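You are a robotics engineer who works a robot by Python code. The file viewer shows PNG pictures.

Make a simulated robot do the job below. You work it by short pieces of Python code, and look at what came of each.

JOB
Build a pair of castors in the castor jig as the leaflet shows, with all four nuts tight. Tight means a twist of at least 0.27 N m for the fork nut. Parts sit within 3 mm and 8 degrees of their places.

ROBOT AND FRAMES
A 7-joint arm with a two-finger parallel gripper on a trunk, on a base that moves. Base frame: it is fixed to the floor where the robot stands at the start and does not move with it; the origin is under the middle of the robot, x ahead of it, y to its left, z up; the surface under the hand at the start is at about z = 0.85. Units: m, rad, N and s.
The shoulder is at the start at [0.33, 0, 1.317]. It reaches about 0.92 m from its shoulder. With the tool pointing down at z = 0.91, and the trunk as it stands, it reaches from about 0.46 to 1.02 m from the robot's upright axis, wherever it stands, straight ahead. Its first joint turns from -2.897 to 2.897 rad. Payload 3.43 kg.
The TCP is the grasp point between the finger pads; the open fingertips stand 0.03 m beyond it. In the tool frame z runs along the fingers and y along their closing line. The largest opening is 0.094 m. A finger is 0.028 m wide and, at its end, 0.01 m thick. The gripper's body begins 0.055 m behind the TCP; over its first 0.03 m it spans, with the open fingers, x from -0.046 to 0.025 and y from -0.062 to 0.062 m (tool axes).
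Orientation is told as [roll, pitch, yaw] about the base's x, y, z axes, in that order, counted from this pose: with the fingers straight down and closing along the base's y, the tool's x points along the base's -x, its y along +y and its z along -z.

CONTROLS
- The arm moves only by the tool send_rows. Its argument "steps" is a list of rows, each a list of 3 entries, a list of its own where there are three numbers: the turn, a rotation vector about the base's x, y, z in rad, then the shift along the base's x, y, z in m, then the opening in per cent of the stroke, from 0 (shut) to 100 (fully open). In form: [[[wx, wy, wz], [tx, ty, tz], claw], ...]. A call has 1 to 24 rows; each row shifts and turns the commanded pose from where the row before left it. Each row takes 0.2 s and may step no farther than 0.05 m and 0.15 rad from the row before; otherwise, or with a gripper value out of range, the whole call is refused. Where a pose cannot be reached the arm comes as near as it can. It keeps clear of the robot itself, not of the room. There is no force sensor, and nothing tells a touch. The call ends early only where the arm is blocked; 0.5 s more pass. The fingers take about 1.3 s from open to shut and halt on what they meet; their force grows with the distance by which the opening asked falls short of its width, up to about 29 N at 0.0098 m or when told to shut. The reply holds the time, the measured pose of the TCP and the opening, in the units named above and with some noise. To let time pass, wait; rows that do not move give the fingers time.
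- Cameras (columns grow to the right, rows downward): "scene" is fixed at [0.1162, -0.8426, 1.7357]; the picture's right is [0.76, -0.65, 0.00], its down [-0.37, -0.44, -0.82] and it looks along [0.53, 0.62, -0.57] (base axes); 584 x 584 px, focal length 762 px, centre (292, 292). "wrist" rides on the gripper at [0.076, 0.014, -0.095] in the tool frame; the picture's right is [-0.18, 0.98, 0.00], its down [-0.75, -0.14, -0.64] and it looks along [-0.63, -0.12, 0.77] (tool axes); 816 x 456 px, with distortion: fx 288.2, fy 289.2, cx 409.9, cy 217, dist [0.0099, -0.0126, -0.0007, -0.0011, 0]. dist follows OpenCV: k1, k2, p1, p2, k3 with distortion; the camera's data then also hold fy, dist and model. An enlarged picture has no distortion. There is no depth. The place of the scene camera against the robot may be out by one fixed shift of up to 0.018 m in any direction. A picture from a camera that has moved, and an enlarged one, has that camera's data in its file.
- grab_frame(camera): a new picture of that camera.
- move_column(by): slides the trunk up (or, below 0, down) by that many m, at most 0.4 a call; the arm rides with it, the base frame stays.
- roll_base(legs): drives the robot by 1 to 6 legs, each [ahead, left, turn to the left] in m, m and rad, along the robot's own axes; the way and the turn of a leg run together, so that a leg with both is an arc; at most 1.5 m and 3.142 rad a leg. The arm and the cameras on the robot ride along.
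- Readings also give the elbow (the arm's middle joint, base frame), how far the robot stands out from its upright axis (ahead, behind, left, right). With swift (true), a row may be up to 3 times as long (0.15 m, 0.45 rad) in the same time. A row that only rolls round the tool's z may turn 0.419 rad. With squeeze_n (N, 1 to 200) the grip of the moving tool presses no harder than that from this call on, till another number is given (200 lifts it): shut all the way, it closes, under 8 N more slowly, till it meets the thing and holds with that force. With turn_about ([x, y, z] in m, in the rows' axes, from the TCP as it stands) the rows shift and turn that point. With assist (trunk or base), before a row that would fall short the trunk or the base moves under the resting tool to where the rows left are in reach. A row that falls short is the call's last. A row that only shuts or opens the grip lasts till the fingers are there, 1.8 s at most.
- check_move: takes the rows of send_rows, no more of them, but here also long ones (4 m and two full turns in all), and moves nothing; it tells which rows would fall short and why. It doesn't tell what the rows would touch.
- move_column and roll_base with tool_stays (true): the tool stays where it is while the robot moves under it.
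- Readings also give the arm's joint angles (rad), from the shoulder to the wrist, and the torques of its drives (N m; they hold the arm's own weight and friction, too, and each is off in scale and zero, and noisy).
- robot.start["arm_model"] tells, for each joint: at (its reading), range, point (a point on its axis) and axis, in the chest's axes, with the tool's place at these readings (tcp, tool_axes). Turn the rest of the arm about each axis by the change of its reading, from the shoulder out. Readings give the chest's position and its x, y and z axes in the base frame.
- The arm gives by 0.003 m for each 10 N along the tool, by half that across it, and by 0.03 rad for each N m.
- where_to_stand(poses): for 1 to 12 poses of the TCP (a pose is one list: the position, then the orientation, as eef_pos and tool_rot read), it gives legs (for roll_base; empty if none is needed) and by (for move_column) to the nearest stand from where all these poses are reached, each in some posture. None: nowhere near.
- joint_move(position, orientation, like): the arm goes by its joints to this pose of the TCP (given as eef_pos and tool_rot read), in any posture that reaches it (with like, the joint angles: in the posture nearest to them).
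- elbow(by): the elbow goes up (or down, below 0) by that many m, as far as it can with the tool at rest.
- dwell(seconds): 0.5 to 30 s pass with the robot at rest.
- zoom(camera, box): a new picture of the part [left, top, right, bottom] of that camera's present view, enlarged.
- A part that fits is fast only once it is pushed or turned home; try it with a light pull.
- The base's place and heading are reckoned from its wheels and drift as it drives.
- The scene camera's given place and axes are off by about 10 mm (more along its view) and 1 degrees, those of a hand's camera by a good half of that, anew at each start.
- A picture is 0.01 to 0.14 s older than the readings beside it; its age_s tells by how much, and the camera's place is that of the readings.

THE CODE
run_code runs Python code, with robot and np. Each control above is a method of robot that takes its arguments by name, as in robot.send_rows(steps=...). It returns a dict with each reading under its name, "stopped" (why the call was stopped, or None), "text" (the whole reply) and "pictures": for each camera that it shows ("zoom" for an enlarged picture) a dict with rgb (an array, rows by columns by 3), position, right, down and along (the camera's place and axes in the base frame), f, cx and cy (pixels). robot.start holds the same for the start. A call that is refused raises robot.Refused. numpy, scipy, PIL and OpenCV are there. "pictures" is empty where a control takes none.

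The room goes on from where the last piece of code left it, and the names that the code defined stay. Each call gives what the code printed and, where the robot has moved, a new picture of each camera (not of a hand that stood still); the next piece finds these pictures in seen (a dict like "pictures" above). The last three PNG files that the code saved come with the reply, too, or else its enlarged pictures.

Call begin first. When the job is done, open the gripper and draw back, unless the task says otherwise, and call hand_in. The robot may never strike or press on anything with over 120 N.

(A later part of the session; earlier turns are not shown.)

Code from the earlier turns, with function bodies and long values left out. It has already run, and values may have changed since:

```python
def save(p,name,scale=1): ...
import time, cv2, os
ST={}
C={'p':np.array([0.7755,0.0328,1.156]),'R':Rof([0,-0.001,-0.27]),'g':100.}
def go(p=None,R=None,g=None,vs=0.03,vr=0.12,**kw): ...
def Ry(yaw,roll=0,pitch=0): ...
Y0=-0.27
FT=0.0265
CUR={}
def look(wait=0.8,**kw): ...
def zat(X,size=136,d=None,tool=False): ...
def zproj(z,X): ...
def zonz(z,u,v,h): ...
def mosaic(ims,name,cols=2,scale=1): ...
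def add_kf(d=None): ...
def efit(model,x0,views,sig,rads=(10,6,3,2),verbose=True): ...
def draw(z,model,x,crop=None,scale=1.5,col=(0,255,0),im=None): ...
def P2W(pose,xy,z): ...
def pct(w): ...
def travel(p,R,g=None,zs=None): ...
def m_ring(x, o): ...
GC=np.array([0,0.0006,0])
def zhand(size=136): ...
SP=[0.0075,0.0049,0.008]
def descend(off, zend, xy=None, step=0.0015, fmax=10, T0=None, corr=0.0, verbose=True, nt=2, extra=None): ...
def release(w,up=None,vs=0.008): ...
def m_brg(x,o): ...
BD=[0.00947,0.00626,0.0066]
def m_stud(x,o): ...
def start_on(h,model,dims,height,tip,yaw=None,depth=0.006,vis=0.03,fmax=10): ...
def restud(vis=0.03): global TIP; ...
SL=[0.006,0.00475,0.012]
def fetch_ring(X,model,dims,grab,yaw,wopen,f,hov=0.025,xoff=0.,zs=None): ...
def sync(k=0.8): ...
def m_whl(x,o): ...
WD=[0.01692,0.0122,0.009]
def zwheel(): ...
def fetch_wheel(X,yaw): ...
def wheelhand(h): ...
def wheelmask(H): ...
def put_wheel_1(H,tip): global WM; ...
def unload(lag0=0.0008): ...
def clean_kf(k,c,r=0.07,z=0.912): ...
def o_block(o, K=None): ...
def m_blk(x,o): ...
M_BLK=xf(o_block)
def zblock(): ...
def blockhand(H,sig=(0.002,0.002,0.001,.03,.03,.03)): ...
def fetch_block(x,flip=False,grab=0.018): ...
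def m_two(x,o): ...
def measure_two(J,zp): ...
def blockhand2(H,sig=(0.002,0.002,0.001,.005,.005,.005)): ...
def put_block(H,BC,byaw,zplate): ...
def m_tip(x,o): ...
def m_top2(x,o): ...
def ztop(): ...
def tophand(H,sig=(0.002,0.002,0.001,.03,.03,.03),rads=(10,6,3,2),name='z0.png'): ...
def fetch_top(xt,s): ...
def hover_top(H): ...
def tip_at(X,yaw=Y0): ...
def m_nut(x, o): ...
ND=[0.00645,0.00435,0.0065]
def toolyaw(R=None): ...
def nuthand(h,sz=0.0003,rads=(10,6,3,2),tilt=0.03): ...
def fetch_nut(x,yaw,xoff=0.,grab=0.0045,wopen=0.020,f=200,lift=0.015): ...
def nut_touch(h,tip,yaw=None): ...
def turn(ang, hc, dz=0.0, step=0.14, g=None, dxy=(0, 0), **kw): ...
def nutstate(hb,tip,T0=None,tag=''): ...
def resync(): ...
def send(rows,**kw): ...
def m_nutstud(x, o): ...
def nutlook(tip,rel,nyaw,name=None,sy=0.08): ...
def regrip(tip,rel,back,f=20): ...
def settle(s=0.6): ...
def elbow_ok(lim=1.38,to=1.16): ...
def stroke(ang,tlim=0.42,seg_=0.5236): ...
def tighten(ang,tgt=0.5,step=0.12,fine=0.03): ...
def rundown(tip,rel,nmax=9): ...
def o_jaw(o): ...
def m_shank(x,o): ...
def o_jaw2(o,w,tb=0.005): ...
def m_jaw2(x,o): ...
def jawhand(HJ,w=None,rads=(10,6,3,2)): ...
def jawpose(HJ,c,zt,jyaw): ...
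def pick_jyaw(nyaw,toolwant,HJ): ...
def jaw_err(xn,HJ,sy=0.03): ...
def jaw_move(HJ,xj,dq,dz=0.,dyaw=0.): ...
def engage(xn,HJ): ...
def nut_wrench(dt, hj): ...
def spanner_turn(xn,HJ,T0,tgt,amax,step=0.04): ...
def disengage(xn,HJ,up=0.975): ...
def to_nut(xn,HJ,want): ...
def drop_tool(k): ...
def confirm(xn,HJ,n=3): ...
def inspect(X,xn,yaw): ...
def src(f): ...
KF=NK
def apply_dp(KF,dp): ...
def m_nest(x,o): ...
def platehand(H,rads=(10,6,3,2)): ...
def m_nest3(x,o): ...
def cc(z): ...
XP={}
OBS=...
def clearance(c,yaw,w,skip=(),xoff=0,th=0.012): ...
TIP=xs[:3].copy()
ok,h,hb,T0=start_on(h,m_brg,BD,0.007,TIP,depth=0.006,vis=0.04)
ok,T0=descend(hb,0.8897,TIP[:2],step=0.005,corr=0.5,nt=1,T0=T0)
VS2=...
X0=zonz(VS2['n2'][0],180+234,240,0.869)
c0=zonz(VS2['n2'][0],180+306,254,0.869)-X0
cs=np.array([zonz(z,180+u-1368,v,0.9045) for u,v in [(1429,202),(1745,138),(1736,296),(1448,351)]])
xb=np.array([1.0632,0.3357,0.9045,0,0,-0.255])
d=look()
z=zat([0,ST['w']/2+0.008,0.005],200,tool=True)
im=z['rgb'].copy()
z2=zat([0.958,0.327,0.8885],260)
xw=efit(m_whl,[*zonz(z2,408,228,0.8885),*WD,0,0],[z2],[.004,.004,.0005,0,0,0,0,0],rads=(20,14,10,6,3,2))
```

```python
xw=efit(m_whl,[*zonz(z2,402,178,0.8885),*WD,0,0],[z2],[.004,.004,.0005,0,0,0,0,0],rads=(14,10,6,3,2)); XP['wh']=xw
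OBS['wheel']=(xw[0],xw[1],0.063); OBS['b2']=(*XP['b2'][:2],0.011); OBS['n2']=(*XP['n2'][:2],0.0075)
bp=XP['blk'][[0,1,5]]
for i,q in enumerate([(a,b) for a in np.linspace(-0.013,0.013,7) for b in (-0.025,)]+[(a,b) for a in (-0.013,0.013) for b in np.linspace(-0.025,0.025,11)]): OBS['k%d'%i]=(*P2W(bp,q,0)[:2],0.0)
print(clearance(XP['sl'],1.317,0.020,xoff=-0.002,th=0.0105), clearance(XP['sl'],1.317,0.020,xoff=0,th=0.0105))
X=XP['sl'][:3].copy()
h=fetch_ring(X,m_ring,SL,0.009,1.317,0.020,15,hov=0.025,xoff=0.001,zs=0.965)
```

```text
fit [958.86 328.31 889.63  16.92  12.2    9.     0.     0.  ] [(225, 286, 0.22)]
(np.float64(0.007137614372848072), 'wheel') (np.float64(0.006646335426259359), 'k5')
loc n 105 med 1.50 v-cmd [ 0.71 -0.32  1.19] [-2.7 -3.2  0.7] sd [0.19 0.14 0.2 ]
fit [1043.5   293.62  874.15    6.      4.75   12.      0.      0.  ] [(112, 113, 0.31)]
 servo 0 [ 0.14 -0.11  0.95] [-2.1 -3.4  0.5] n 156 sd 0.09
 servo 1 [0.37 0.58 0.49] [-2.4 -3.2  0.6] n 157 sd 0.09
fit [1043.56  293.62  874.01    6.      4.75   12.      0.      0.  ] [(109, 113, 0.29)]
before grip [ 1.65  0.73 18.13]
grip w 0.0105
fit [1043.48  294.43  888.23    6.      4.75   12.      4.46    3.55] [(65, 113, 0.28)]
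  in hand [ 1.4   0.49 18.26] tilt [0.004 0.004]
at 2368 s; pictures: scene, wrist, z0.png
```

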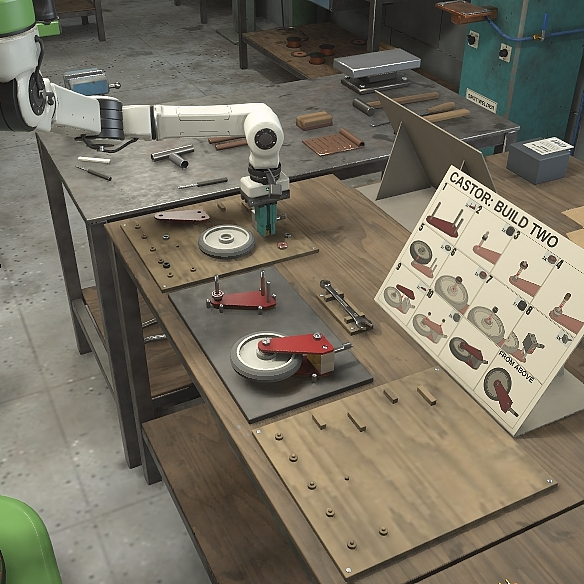

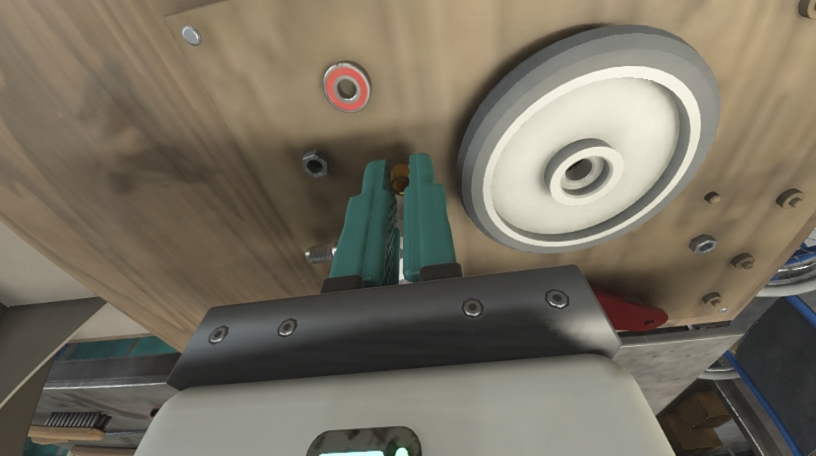

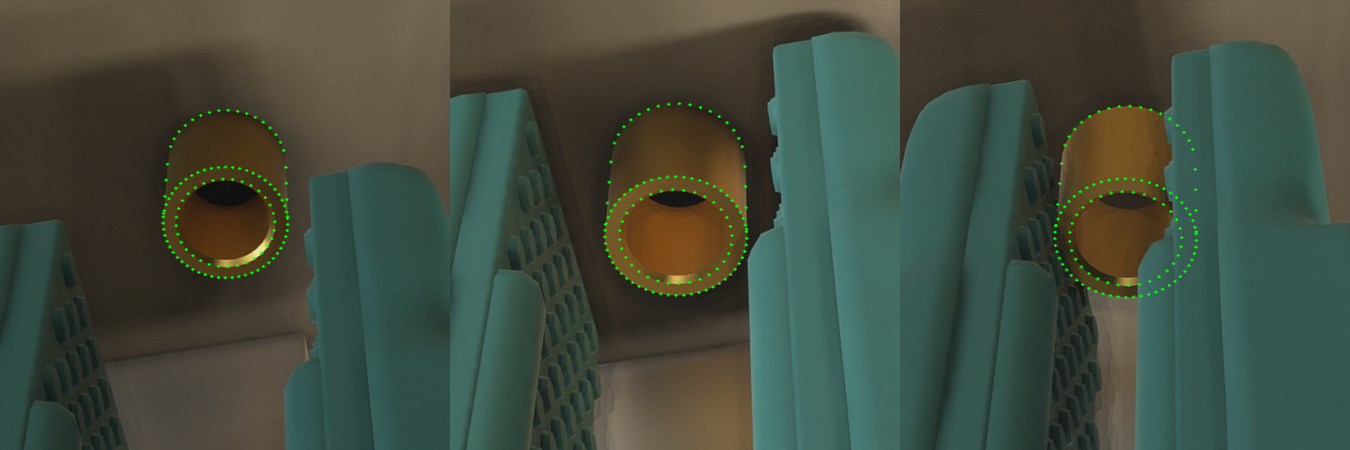

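```python
go(C['p']+[0,0,0.03],vs=0.008)
ok,h,hb,T0=start_on(h,m_ring,SL,0.012,TIP,depth=0.007,vis=0.038)
print(ok,ST['q'])
```

```text
fit [808.42 158.73 951.29   6.     4.75  12.    -4.57 -13.01] [(64, 113, 0.31)]
  in hand [ 1.44  0.51 18.25] tilt [-0.005 -0.013]
 servo 0 [-0.44 -0.18  0.11] [-3.   0.   4.7] n 222 sd 0.09
 servo 1 [-0.48 -0.19  0.17] [-3.1  0.2  4.8] n 219 sd 0.09
 servo 2 [ 0.41 -0.68  1.06] [-3.1 -0.1 -4.2] n 238 sd 0.08
 servo 3 [-0.07 -0.2  -0.34] [-2.4  0.3 -3.5] n 213 sd 0.08
  at [  0.06  -0.18 937.45] lag 0.11 F [-0.2  1.5  0. ] w 0.0105
  at [  0.36  -0.1  935.48] lag -0.35 F [ 0.4 -0.   2. ] w 0.0105
  at [  0.12   0.36 934.47] lag 0.14 F [0.4 0.9 2.5] w 0.0105
  at [  0.35  -0.02 934.28] lag 1.44 F [ 1.2 -1.1  3.3] w 0.0105
  at [ -0.1    0.55 930.82] lag -0.51 F [-0.4  0.1  1. ] w 0.0105
  at [ -0.06   0.59 930.79] lag 0.11 F [2.  0.9 0.3] w 0.0105
  at [  0.36   0.38 930.57] lag 0.52 F [ 0.8 -1.5  1.7] w 0.0105
  at [  0.01  -0.46 929.24] lag -0.22 F [1.7 0.4 0.2] w 0.0105
ok True
fit [808.88 158.49 941.29   6.     4.75  12.   -11.52 -26.88] [(61, 113, 0.29)]
  in hand [ 1.45  0.54 18.2 ] tilt [-0.012 -0.027]
True [-0.977  1.164  1.782  2.155 -1.119 -1.625 -1.196]
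at 2393 s; pictures: scene, wrist, z1.png
```

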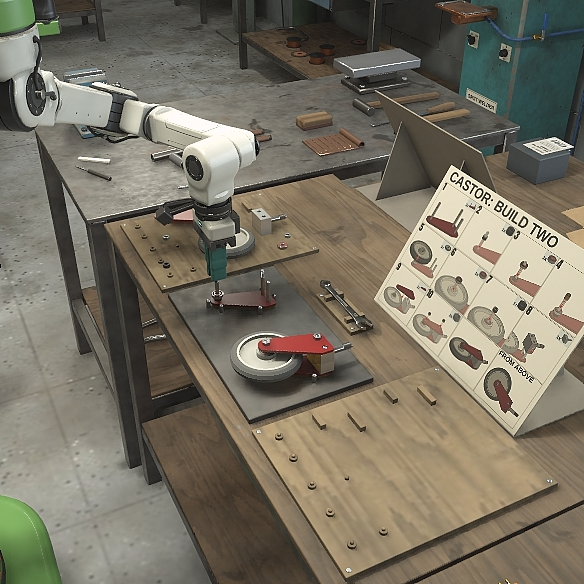

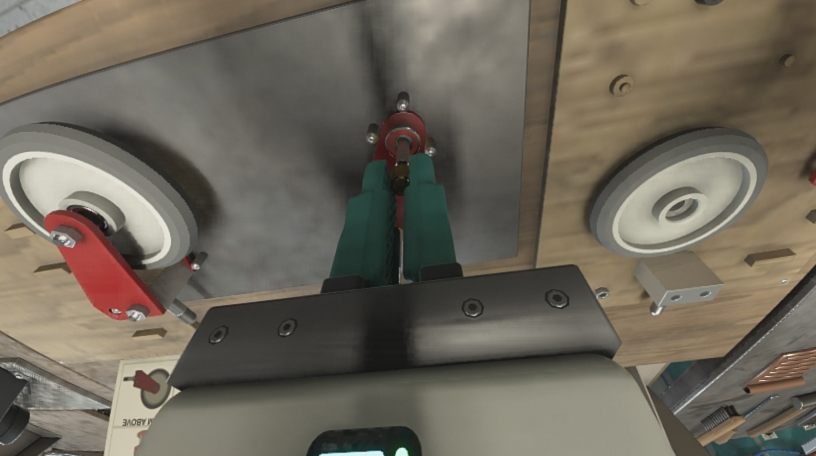

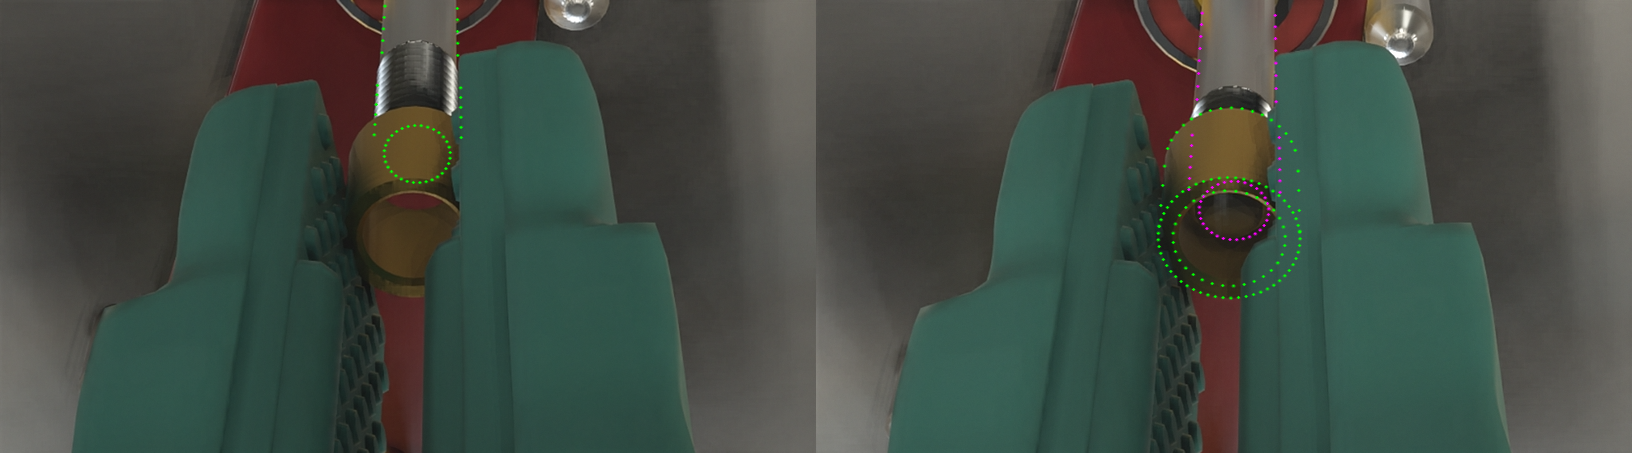

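```python
ok,T0=descend(hb,0.8964,TIP[:2],step=0.005,corr=0.5,nt=1,T0=T0)
print(ok)
if ok:
    release(0.020,0.974)
    z,x=restud(0.027)
    xr=efit(m_ring,[TIP[0],TIP[1],0.9075,*SL,0,0],[z],[.0005,.0005,.001,0,0,0,0,0],rads=(10,6,3,2))
    save(draw(z,m_ring,xr,scale=1,im=draw(z,m_stud,x,scale=1),col=(255,0,255)),'z1.png')
    if abs(xr[2]-0.9075)<0.002:
        H=fetch_wheel([XP['wh'][0],XP['wh'][1],0.8888],Y0)
```

```text
at [  0.55  -0.44 925.21] lag 0.75 F [0.  1.2 0.2] w 0.0105
  at [  0.26  -0.73 919.22] lag -0.24 F [ 1.1 -0.6  0.2] w 0.0105
  at [  0.1    0.28 914.45] lag -0.01 F [ 1.3 -0.3  1.8] w 0.0105
  at [ -0.05  -0.41 909.08] lag -0.37 F [ 0.4  0.4 -0.5] w 0.0105
  at [  0.17   0.21 903.77] lag -0.69 F [ 3.8 -1.   1.4] w 0.0105
  at [  0.07   0.42 899.73] lag 0.27 F [ 4.7 -2.9  1.1] w 0.0105
  at [  0.39   0.11 895.59] lag -0.53 F [ 3.4 -1.3  1.8] w 0.0105
True
loc n 228 med 0.56 v-cmd [ 0.04  0.53 -0.97] [-1.8 -0.6  5.7] sd [0.09 0.07 0.06]
fit [809.12 158.95 937.15  27.  ] [(60, 60, 0.58)]
fit [809.22 158.7  905.97   6.     4.75  12.     0.     0.  ] [(104, 113, 0.24)]
loc n 129 med 0.82 v-cmd [-0.36  0.1  -0.14] [-1.2  0.3  6.2] sd [0.13 0.13 0.12]
fit [958.42 328.9  889.43  16.92  10.89   9.     1.01  -0.23] [(95, 287, 0.25), (220, 287, 0.15)]
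 servo 0 [-0.25 -0.31  1.8 ] [-1.6  0.1  6. ] n 226 sd 0.06
 servo 1 [-0.08 -0.23  0.39] [-1.6  0.6 -2.7] n 201 sd 0.07
fit [958.46 328.98 889.29  16.92  12.2    9.     0.28  -2.65] [(94, 286, 0.25), (212, 286, 0.16)]
before grip [-0.04  0.92 20.03]
grip w 0.0326
loc n 238 med 0.56 v-cmd [-0.08 -1.21  0.13] [-1.3  0.4  1.8] sd [0.05 0.05 0.04]
fit [958.46 328.02 905.07  16.92  12.2    9.     0.24  -4.22] [(86, 286, 0.31), (202, 286, 0.22)]
in hand [ 0.19  0.69 19.58] tilt [ 0.    -0.004] w 0.0326
at 2418 s; pictures: scene, wrist, z1.png, z0.png
```

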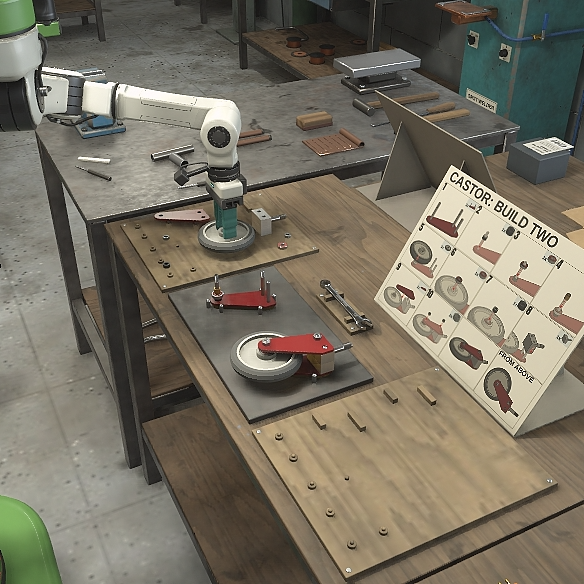

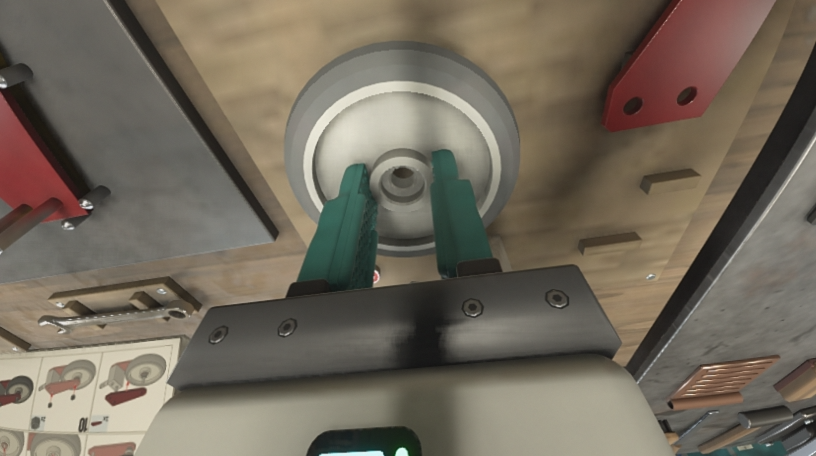

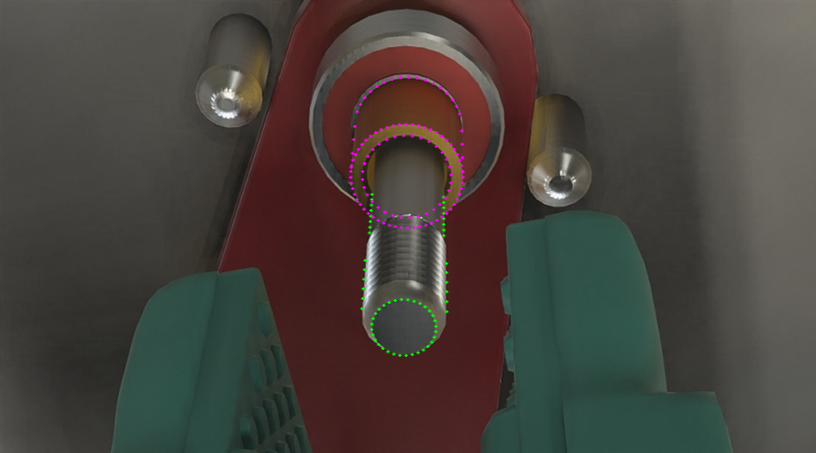

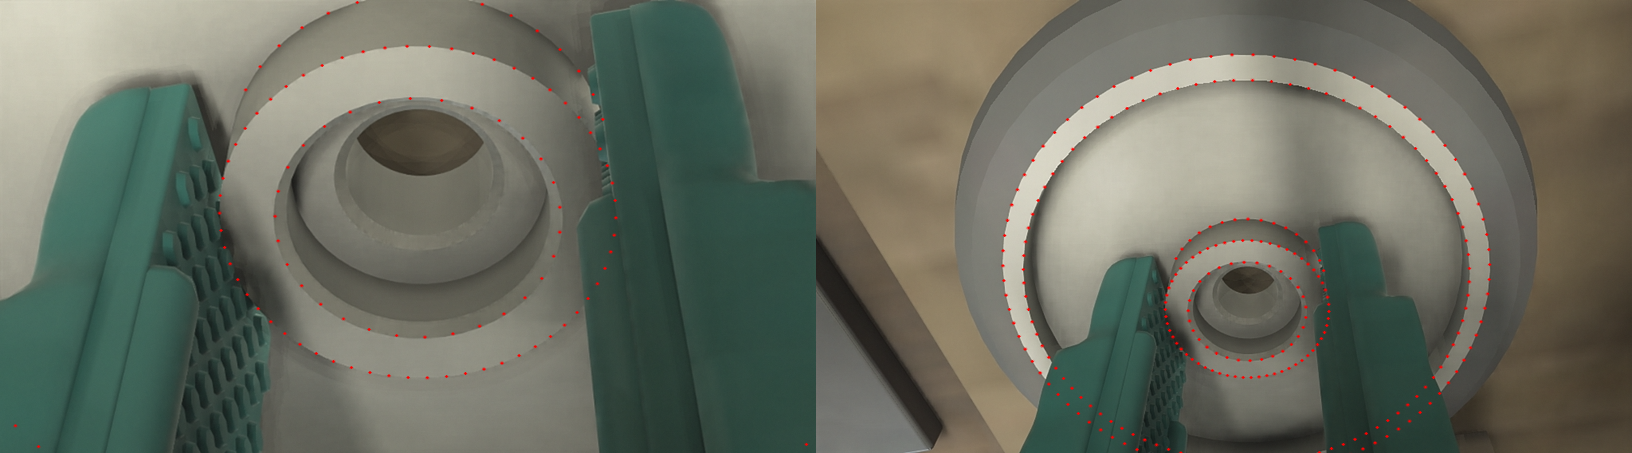

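```python
ok,H,hb,T0=put_wheel_1(H,TIP)
if ok:
    ok,T0=descend(hb,0.903,TIP[:2],step=0.002,corr=0.6,fmax=8,T0=T0,extra=WM); print(ok)
z=zhand(); save(draw(z,m_stud,[*TIP,0.02],scale=1),'z1.png')
```

```text
loc n 99 med 0.58 v-cmd [ 0.02 -0.45 -0.3 ] [-1.8  0.   6.4] sd [0.18 0.14 0.11]
fit [809.01 158.43 966.87  16.92  12.2    9.    -0.36  -4.25] [(78, 286, 0.26), (195, 286, 0.2)]
in hand [ 0.2   0.69 19.56] tilt [-0.    -0.004] w 0.0326
 servo 0 [-0.01 -0.51  0.72] [-1.8 -0.5  6.5] n 102 sd 0.17
 servo 1 [ 0.2 -0.5  0.9] [-1.8 -0.2 -2.3] n 97 sd 0.17
 servo 2 [-0.07  0.17  0.03] [-1.8  0.2 -2.4] n 100 sd 0.16
  at [ -0.39   0.89 936.75] lag 0.31 F [ 1.6 -0.8  0.4] w 0.0326
  at [ -0.08   0.26 933.02] lag 0.57 F [ 0.7 -2.6  0. ] w 0.0326
  at [ -0.78   0.11 928.81] lag 0.36 F [ 1.4 -1.2  1.3] w 0.0326
  at [  0.34  -0.1  924.28] lag -0.17 F [ 1.8 -2.   1. ] w 0.0326
  at [  0.34  -0.8  920.61] lag 0.17 F [ 1.4 -0.6  0.3] w 0.0326
  at [  1.25   0.   916.85] lag -0.13 F [ 2.1 -2.9  0.6] w 0.0326
True
  at [ -0.35  -0.41 914.29] lag -0.70 F [ 2.3 -1.5  0.3] w 0.0326
  at [ -0.96   0.13 913.45] lag 0.47 F [ 2.2 -1.8  0.5] w 0.0326
  at [ -0.35   0.01 911.02] lag 0.04 F [ 2.2 -2.1 -2.3] w 0.0326
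  at [  0.02   0.14 909.64] lag 0.66 F [ 2.  -3.9 -0.6] w 0.0326
  at [  0.21   0.1  907.77] lag 0.78 F [ 3.5 -1.  -0.2] w 0.0326
  at [ -0.38   0.8  905.34] lag 0.36 F [ 1.9 -0.5 -0.6] w 0.0326
  at [ -0.61   0.   903.5 ] lag 0.52 F [2.6 0.  0. ] w 0.0326
  at [  0.36  -0.64 902.62] lag 0.24 F [ 3.7 -3.1  0.5] w 0.0326
True
at 2454 s; pictures: scene, wrist, z0.png, z1.png
```

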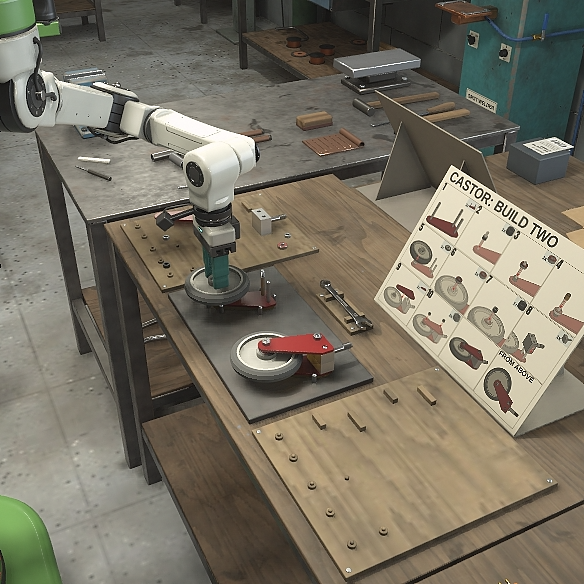

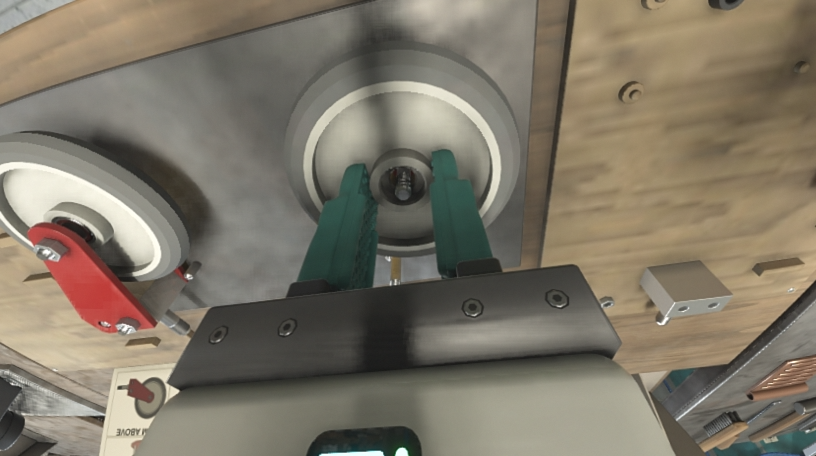

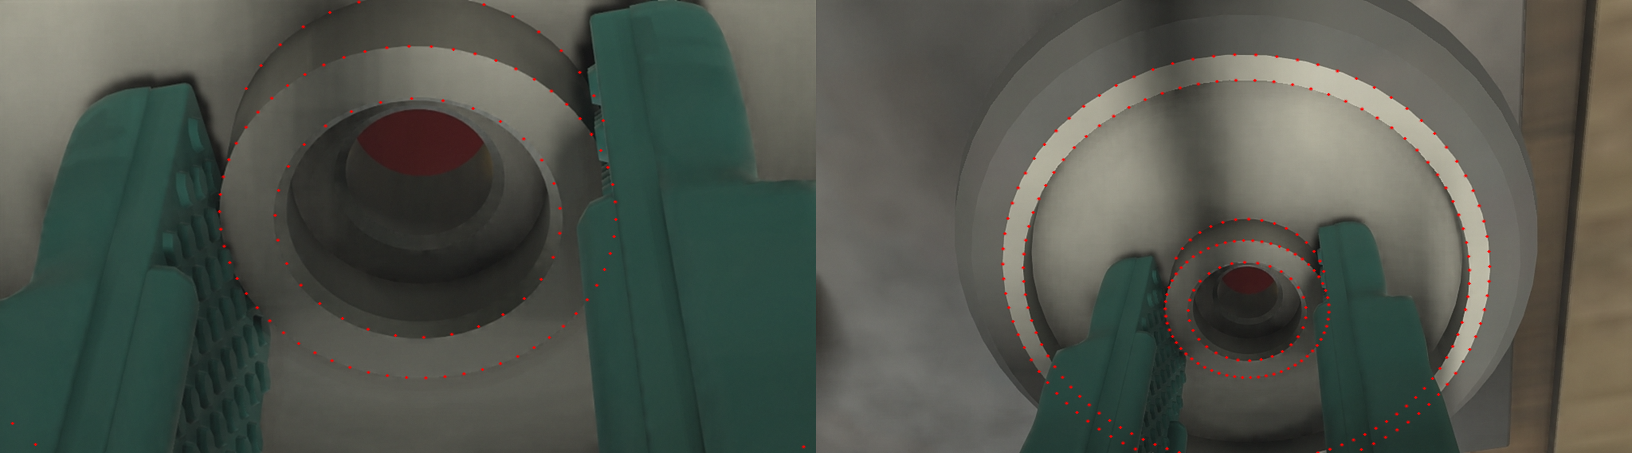

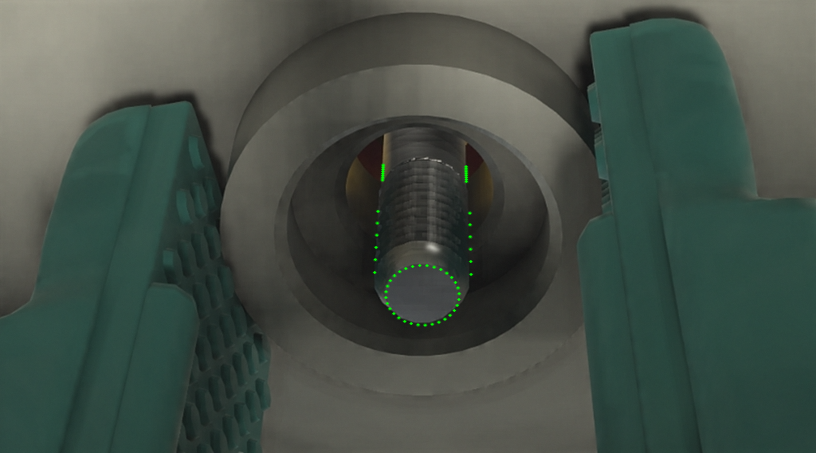

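```python
ok,T0=descend(hb,0.8875,TIP[:2],step=0.0015,corr=0.5,fmax=12,extra=WM); print(ok)
H2=wheelhand(H[0])
```

```text
at [ -0.38   0.39 901.11] lag 0.23 F [0.2 1.2 1.3] w 0.0326
  at [  0.24  -0.32 899.81] lag 0.43 F [ 1.8  1.2 -0.2] w 0.0326
  at [ -0.25  -0.31 898.08] lag 0.19 F [-0.9  1.6  1. ] w 0.0326
  at [  0.14  -0.27 896.83] lag 0.45 F [ 0.7  1.4 -0.7] w 0.0326
  at [  0.31  -0.18 894.89] lag 0.00 F [0.8 0.4 1.1] w 0.0326
  at [ -0.2    0.54 893.97] lag 0.58 F [ 1.1  1.4 -0.3] w 0.0326
  at [  0.01   0.54 892.06] lag 0.17 F [-0.2  2.5 -0.7] w 0.0326
  at [ -0.43  -0.23 891.16] lag 0.77 F [ 0.6 -0.   0.6] w 0.0326
  at [  0.49   0.63 889.16] lag 0.28 F [0.9 1.7 0.1] w 0.0326
  at [  0.46   0.21 887.88] lag 0.50 F [ 0.1  1.3 -0.3] w 0.0326
True
fit [809.46 159.16 913.85  16.92  12.2    9.     0.43  -4.25] [(68, 286, 0.3), (192, 286, 0.2)]
in hand [ 0.2   0.7  19.59] tilt [ 0.    -0.004] w 0.0326
at 2471 s; pictures: scene, wrist, z0.png
```

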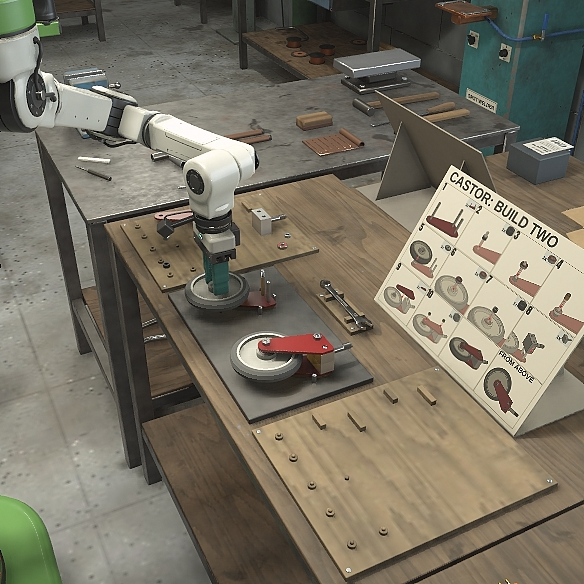

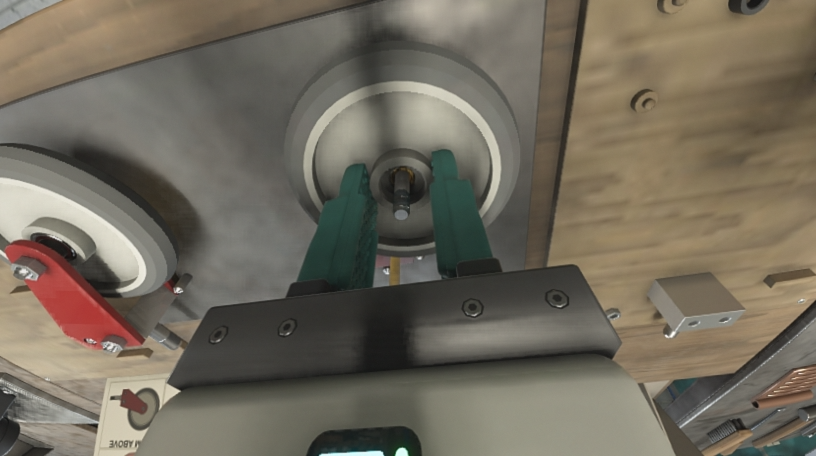

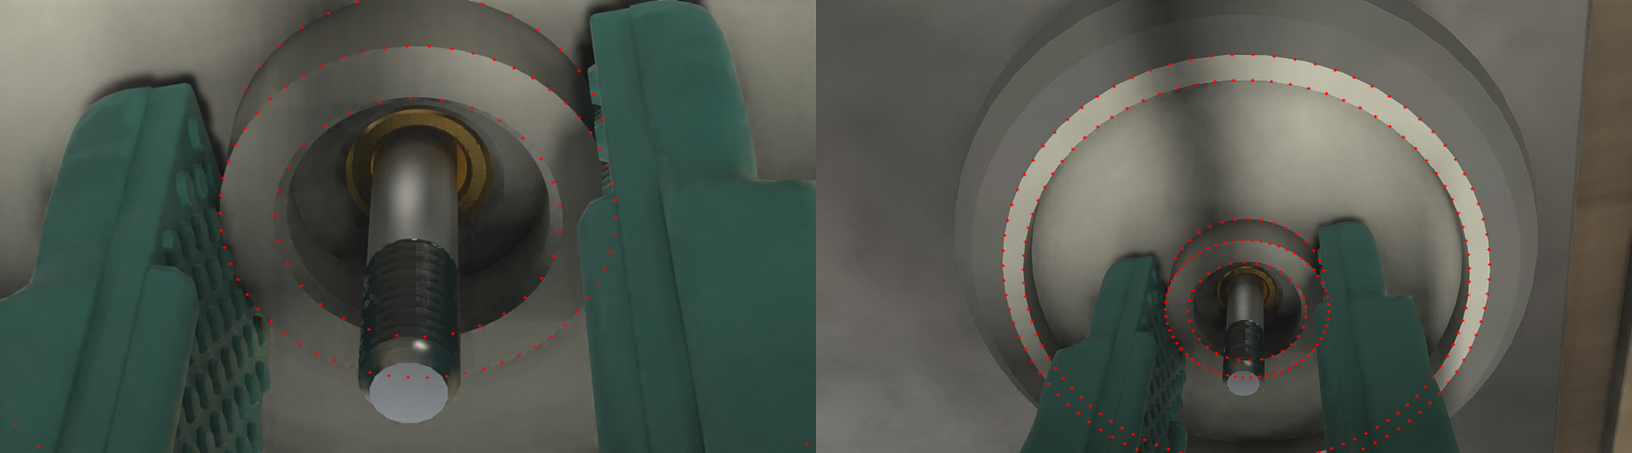

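```python
ok,T0=descend(hb,0.8860,TIP[:2],step=0.0007,corr=0.3,fmax=3.5,extra=WM); print(ok)
unload(); release(0.041,0.974)
z,x=restud(0.024); d=CUR['d']; add_kf(); clean_kf(d,TIP)
zs=[z,zat([TIP[0],TIP[1],0.914],300)]
xw2=efit(m_whl,[TIP[0],TIP[1],0.914,*WD,0,0],zs,[.001,.001,.001,0,0,0,.02,.02],rads=(10,6,3,2))
mosaic([draw(z_,m_whl,xw2,scale=1,im=draw(z_,m_stud,x,scale=1),col=(255,0,0)) for z_ in zs],'z0.png')
for k in KF[:-1]:
    if np.linalg.norm(k['op'][0][:2]-TIP[:2])<0.25: clean_kf(k,TIP)
```

```text
at [  0.06  -0.46 887.2 ] lag 0.52 F [ 0.5 -1.2  1.3] w 0.0326
  at [  0.05  -0.45 887.14] lag 1.16 F [-0.1 -1.2  0.8] w 0.0326
  at [  0.09  -0.49 887.09] lag 1.81 F [-1.3 -1.2  2.8] w 0.0326
  at [  0.11  -0.49 887.09] lag 2.51 F [ 0.5 -1.6  6.7] w 0.0326
False
loc n 147 med 0.47 v-cmd [-0.4  -0.56  0.14] [-2.1  0.7  6.1] sd [0.12 0.09 0.07]
fit [809.24 159.1  937.13  24.  ] [(56, 60, 0.58)]
182 of 208
fit [809.19 158.58 913.51  16.92  12.2    9.    -0.25  -1.37] [(105, 286, 0.2), (237, 286, 0.18)]
71 of 96
258 of 260
185 of 225
188 of 231
226 of 228
260 of 260
259 of 260
253 of 260
210 of 257
133 of 256
170 of 260
183 of 260
180 of 260
260 of 260
187 of 191
202 of 256
209 of 260
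229 of 260
95 of 134
107 of 171
108 of 152
259 of 259
178 of 178
211 of 214
156 of 156
122 of 122
122 of 122
107 of 107
214 of 217
at 2483 s; pictures: scene, wrist, z0.png
```

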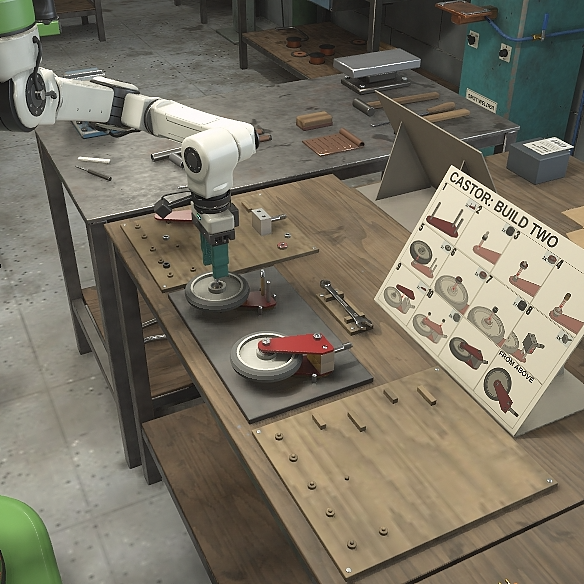

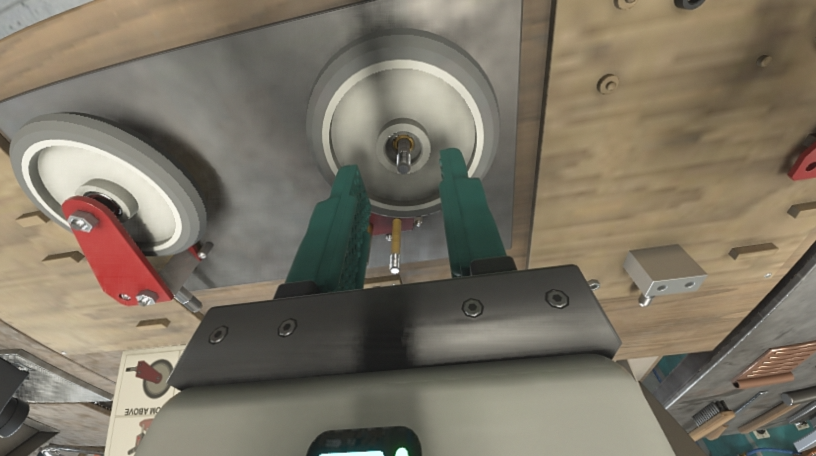

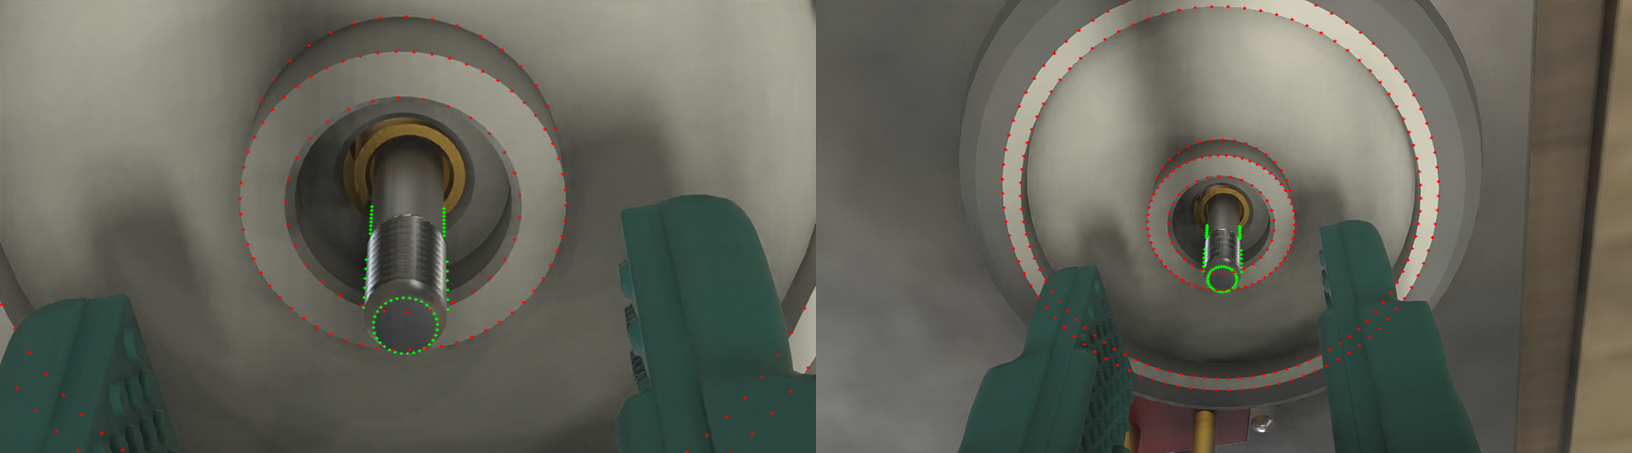

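```python
OBS.pop('wheel')
X=XP['b2'][:3].copy(); X[2]=0.8694
h=fetch_ring(X,m_brg,BD,0.004,Y0,0.031,15)
OBS.pop('b2')
ok,h,hb,T0=start_on(h,m_brg,BD,0.007,TIP,depth=0.006,vis=0.024)
print(ok,ST['q'])
```

```text
loc n 89 med 2.13 v-cmd [-1.31 -1.55 -0.8 ] [-2.6  0.9  5.4] sd [0.17 0.21 0.26]
fit [1049.04  247.09  869.97    9.47    6.26    6.6     0.      0.  ] [(113, 113, 0.18)]
 servo 0 [ 0.28 -0.33  2.73] [-2.6  1.1  5.3] n 181 sd 0.08
 servo 1 [-0.34  0.29  0.28] [-2.8  0.7 -3.3] n 171 sd 0.09
fit [1048.9   247.03  869.88    9.47    6.26    6.6     0.      0.  ] [(112, 113, 0.16)]
before grip [-0.29  0.3  22.87]
grip w 0.0208
fit [1050.07  247.71  884.63    9.47    6.26    6.6    -0.54   -6.06] [(101, 113, 0.18)]
  in hand [-0.32  0.75 22.81] tilt [-0.001 -0.006]
fit [808.65 158.48 946.89   9.47   6.26   6.6    0.33  -4.46] [(101, 113, 0.18)]
  in hand [-0.29  0.76 22.79] tilt [ 0.    -0.004]
 servo 0 [-0.54 -0.59  0.71] [-2.2  2.6  5.9] n 237 sd 0.07
 servo 1 [-0.41 -0.64  0.34] [-1.8  2.4 -2.9] n 229 sd 0.07
 servo 2 [-0.35 -0.63  0.37] [-2.   2.8 -2.7] n 236 sd 0.08
 servo 3 [ 0.47  0.25 -0.06] [-2.5  1.7 -2.7] n 225 sd 0.08
 servo 4 [ 0.49  0.21 -0.06] [-2.4  2.1 -2.6] n 225 sd 0.08
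 servo 5 [-0.04 -0.64 -0.34] [-1.9  2.8 -2.8] n 236 sd 0.07
 servo 6 [-0.57  0.03  0.3 ] [-1.9  2.5 -2.7] n 231 sd 0.08
 servo 7 [-0.36  0.1  -0.14] [-2.1  2.5 -2.9] n 231 sd 0.08
 servo 8 [-0.33  0.05 -0.08] [-2.   2.8 -2.8] n 230 sd 0.08
  at [  0.25   0.44 937.5 ] lag -0.09 F [-2.   1.3 -1.8] w 0.0208
  at [  0.44   0.45 936.17] lag 0.09 F [-1.   1.2 -1.7] w 0.0208
  at [ -0.03  -0.23 934.08] lag -0.51 F [ 0.3 -0.   0. ] w 0.0208
  at [  0.18  -0.28 932.75] lag -0.34 F [ 1.2  0.  -0.2] w 0.0208
  at [  0.37  -0.27 931.33] lag -0.25 F [-0.3  0.3 -1.3] w 0.0208
ok True
fit [809.6  158.86 938.37   9.47   6.26   6.6   -0.31  -5.05] [(101, 113, 0.2)]
  in hand [-0.27  0.77 22.75] tilt [-0.    -0.005]
True [-0.972  1.183  1.787  2.157 -1.134 -1.613 -1.208]
at 2518 s; pictures: scene, wrist, z0.png, z1.png
```

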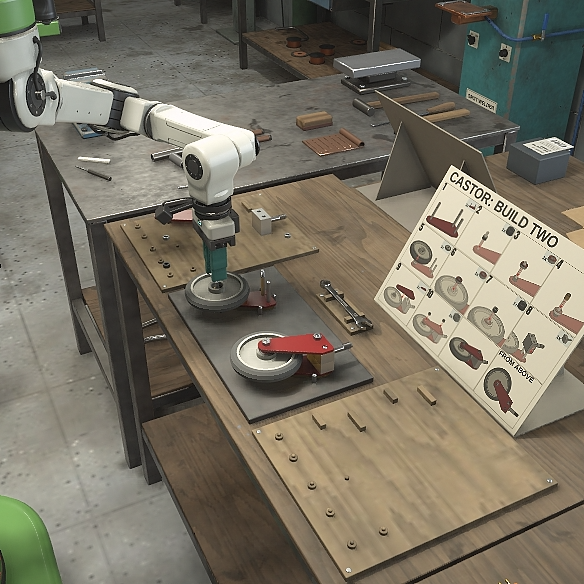

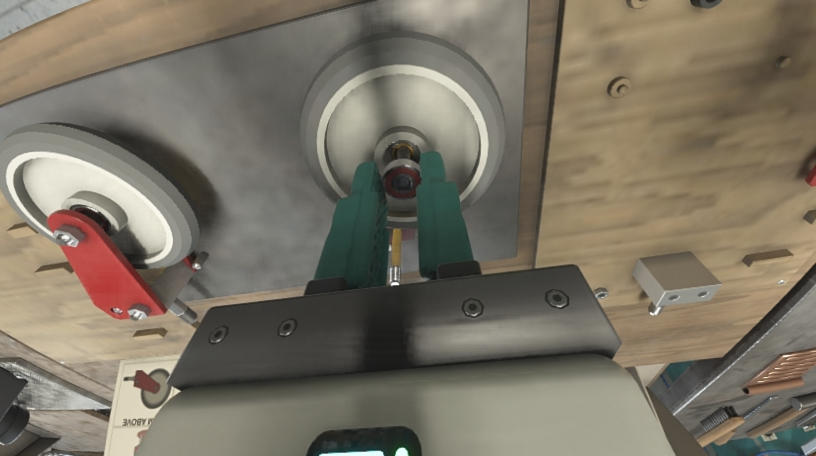

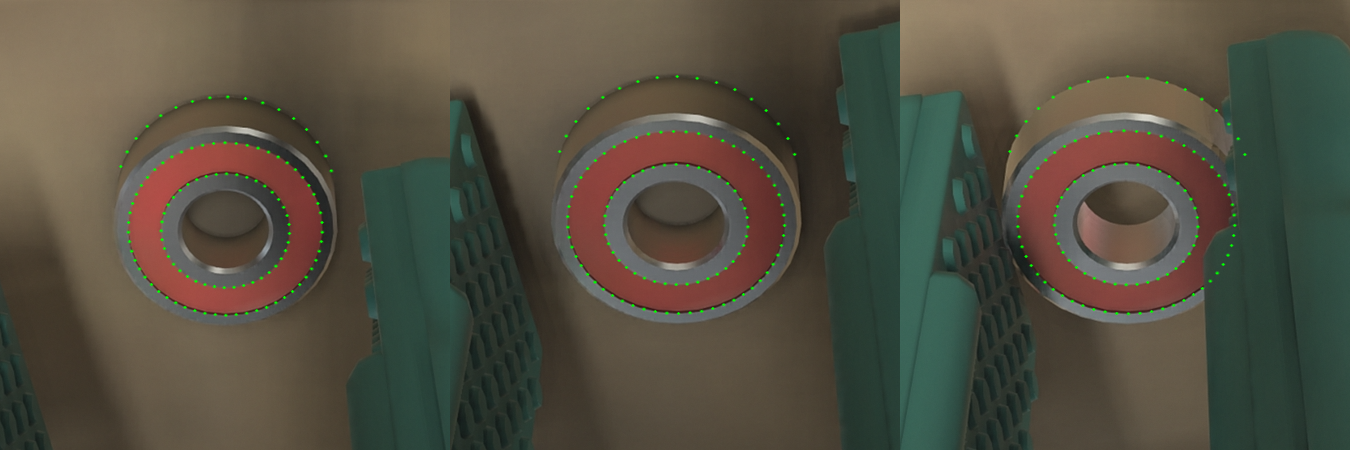

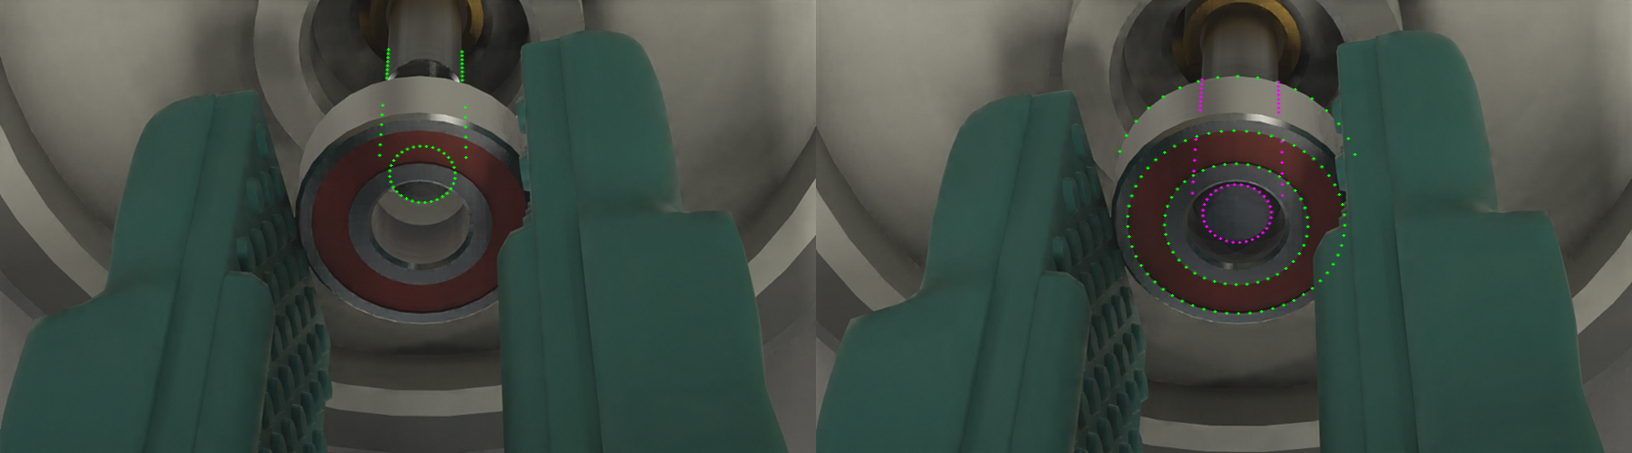

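```python
ok,T0=descend(hb,0.9165,TIP[:2],step=0.005,corr=0.5,nt=1,T0=T0)
if ok: ok,T0=descend(hb,0.9110,(TIP[:2]+xw2[:2])/2,step=0.0012,corr=0.4,fmax=5)
print(ok)
d=CUR['d']; zb=(d['vp']+d['vR']@hb)[2]
if zb<0.9122:
    unload(); release(0.031,0.974)
    z,x=restud(0.022)
    xr=efit(m_brg,[TIP[0],TIP[1],0.9137,*BD,0,0],[z],[.0005,.0005,.001,0,0,0,0.02,0.02],rads=(10,6,3,2))
    save(draw(z,m_brg,xr,scale=1,im=draw(z,m_stud,x,scale=1),col=(255,0,255)),'z0.png')
```

```text
at [  0.29   0.18 926.21] lag -0.38 F [0.1 2.5 0.8] w 0.0208
  at [ -0.22   0.02 921.35] lag -0.24 F [ 1.9 -0.4 -0.6] w 0.0208
  at [  0.27   0.08 916.86] lag 0.12 F [ 0.2  1.  -2. ] w 0.0208
  at [ -0.14  -0.36 915.53] lag -0.01 F [0.3 0.8 1.9] w 0.0208
  at [ -0.1    0.08 914.81] lag 0.47 F [ 1.4 -0.4  1. ] w 0.0208
  at [ -0.19   0.45 913.46] lag 0.32 F [ 1.6 -0.4  0.6] w 0.0208
  at [ -0.05   0.49 912.11] lag 0.17 F [0.2 0.8 2. ] w 0.0208
  at [ -0.39   0.21 911.49] lag 0.66 F [ 2.8 -1.4  2.3] w 0.0208
  at [ -0.19   0.19 910.1 ] lag -0.13 F [-0.1  1.1  1. ] w 0.0208
True
loc n 248 med 0.34 v-cmd [-0.27 -1.33  0.09] [-1.1  1.7  6. ] sd [0.07 0.06 0.04]
fit [808.86 158.66 937.12  22.  ] [(57, 60, 0.63)]
fit [809.04 158.22 913.55   9.47   6.26   6.6    2.24  -4.44] [(90, 113, 0.14)]
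at 2539 s; pictures: scene, wrist, z0.png
```

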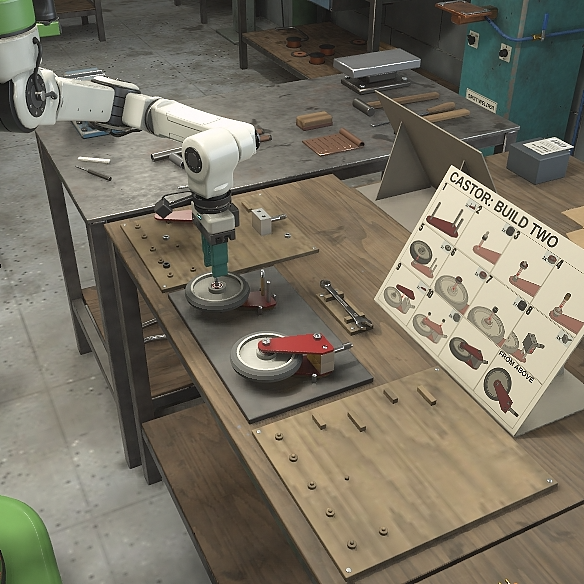

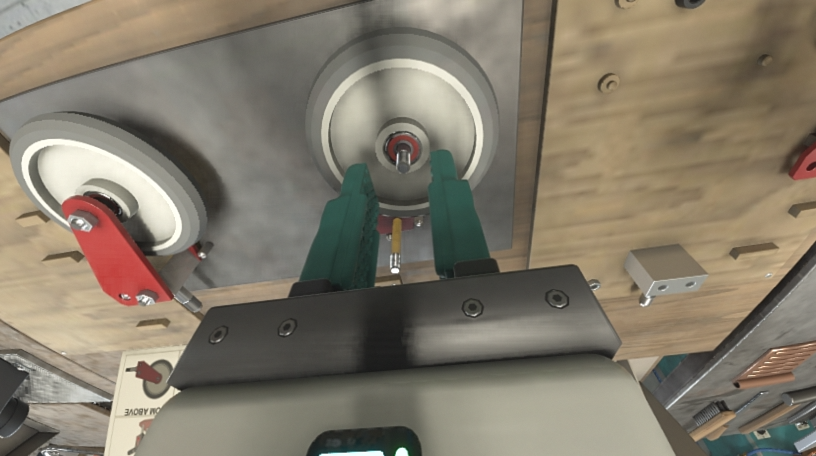

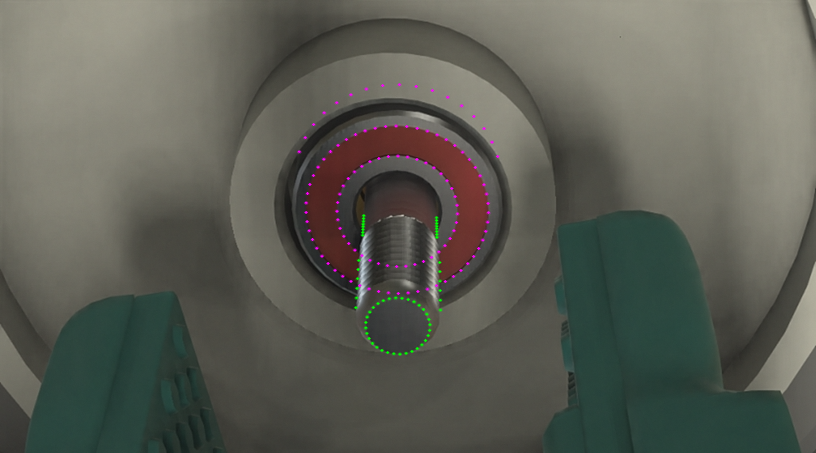

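```python
X=XP['sp2'][:3].copy(); X[2]=0.8711
print(clearance(X,-1.6,0.026,('sp2',),xoff=0.003))
h=fetch_ring(X,m_ring,SP,0.0055,-1.6,0.026,15,xoff=0.003)
OBS.pop('sp2'); print(ST['q'])
```

```text
(np.float64(0.0046822392480886385), 'p4')
loc n 27 med 0.93 v-cmd [-1.3  -0.99  0.47] [-0.1  2.6  0.5] sd [0.28 0.39 0.6 ]
fit [813.49 345.44 870.28   7.5    4.9    8.     0.     0.  ] [(108, 112, 0.43)]
 servo 0 [ 0.08 -0.51  1.83] [-0.1  2.6  0.5] n 85 sd 0.26
 servo 1 [-0.52  0.2   0.56] [0.  2.5 0.5] n 80 sd 0.28
fit [813.48 345.32 869.95   7.5    4.9    8.     0.     0.  ] [(111, 112, 0.4)]
before grip [ 2.7   1.12 21.89]
grip w 0.0141
fit [813.32 345.59 884.23   7.5    4.9    8.    -1.82   0.44] [(71, 113, 0.54)]
  in hand [ 2.64  0.6  22.15] tilt [-0.002  0.   ]
[-1.506  1.353  2.059  2.136 -1.114 -1.297  0.59 ]
at 2552 s; pictures: scene, wrist, z0.png
```

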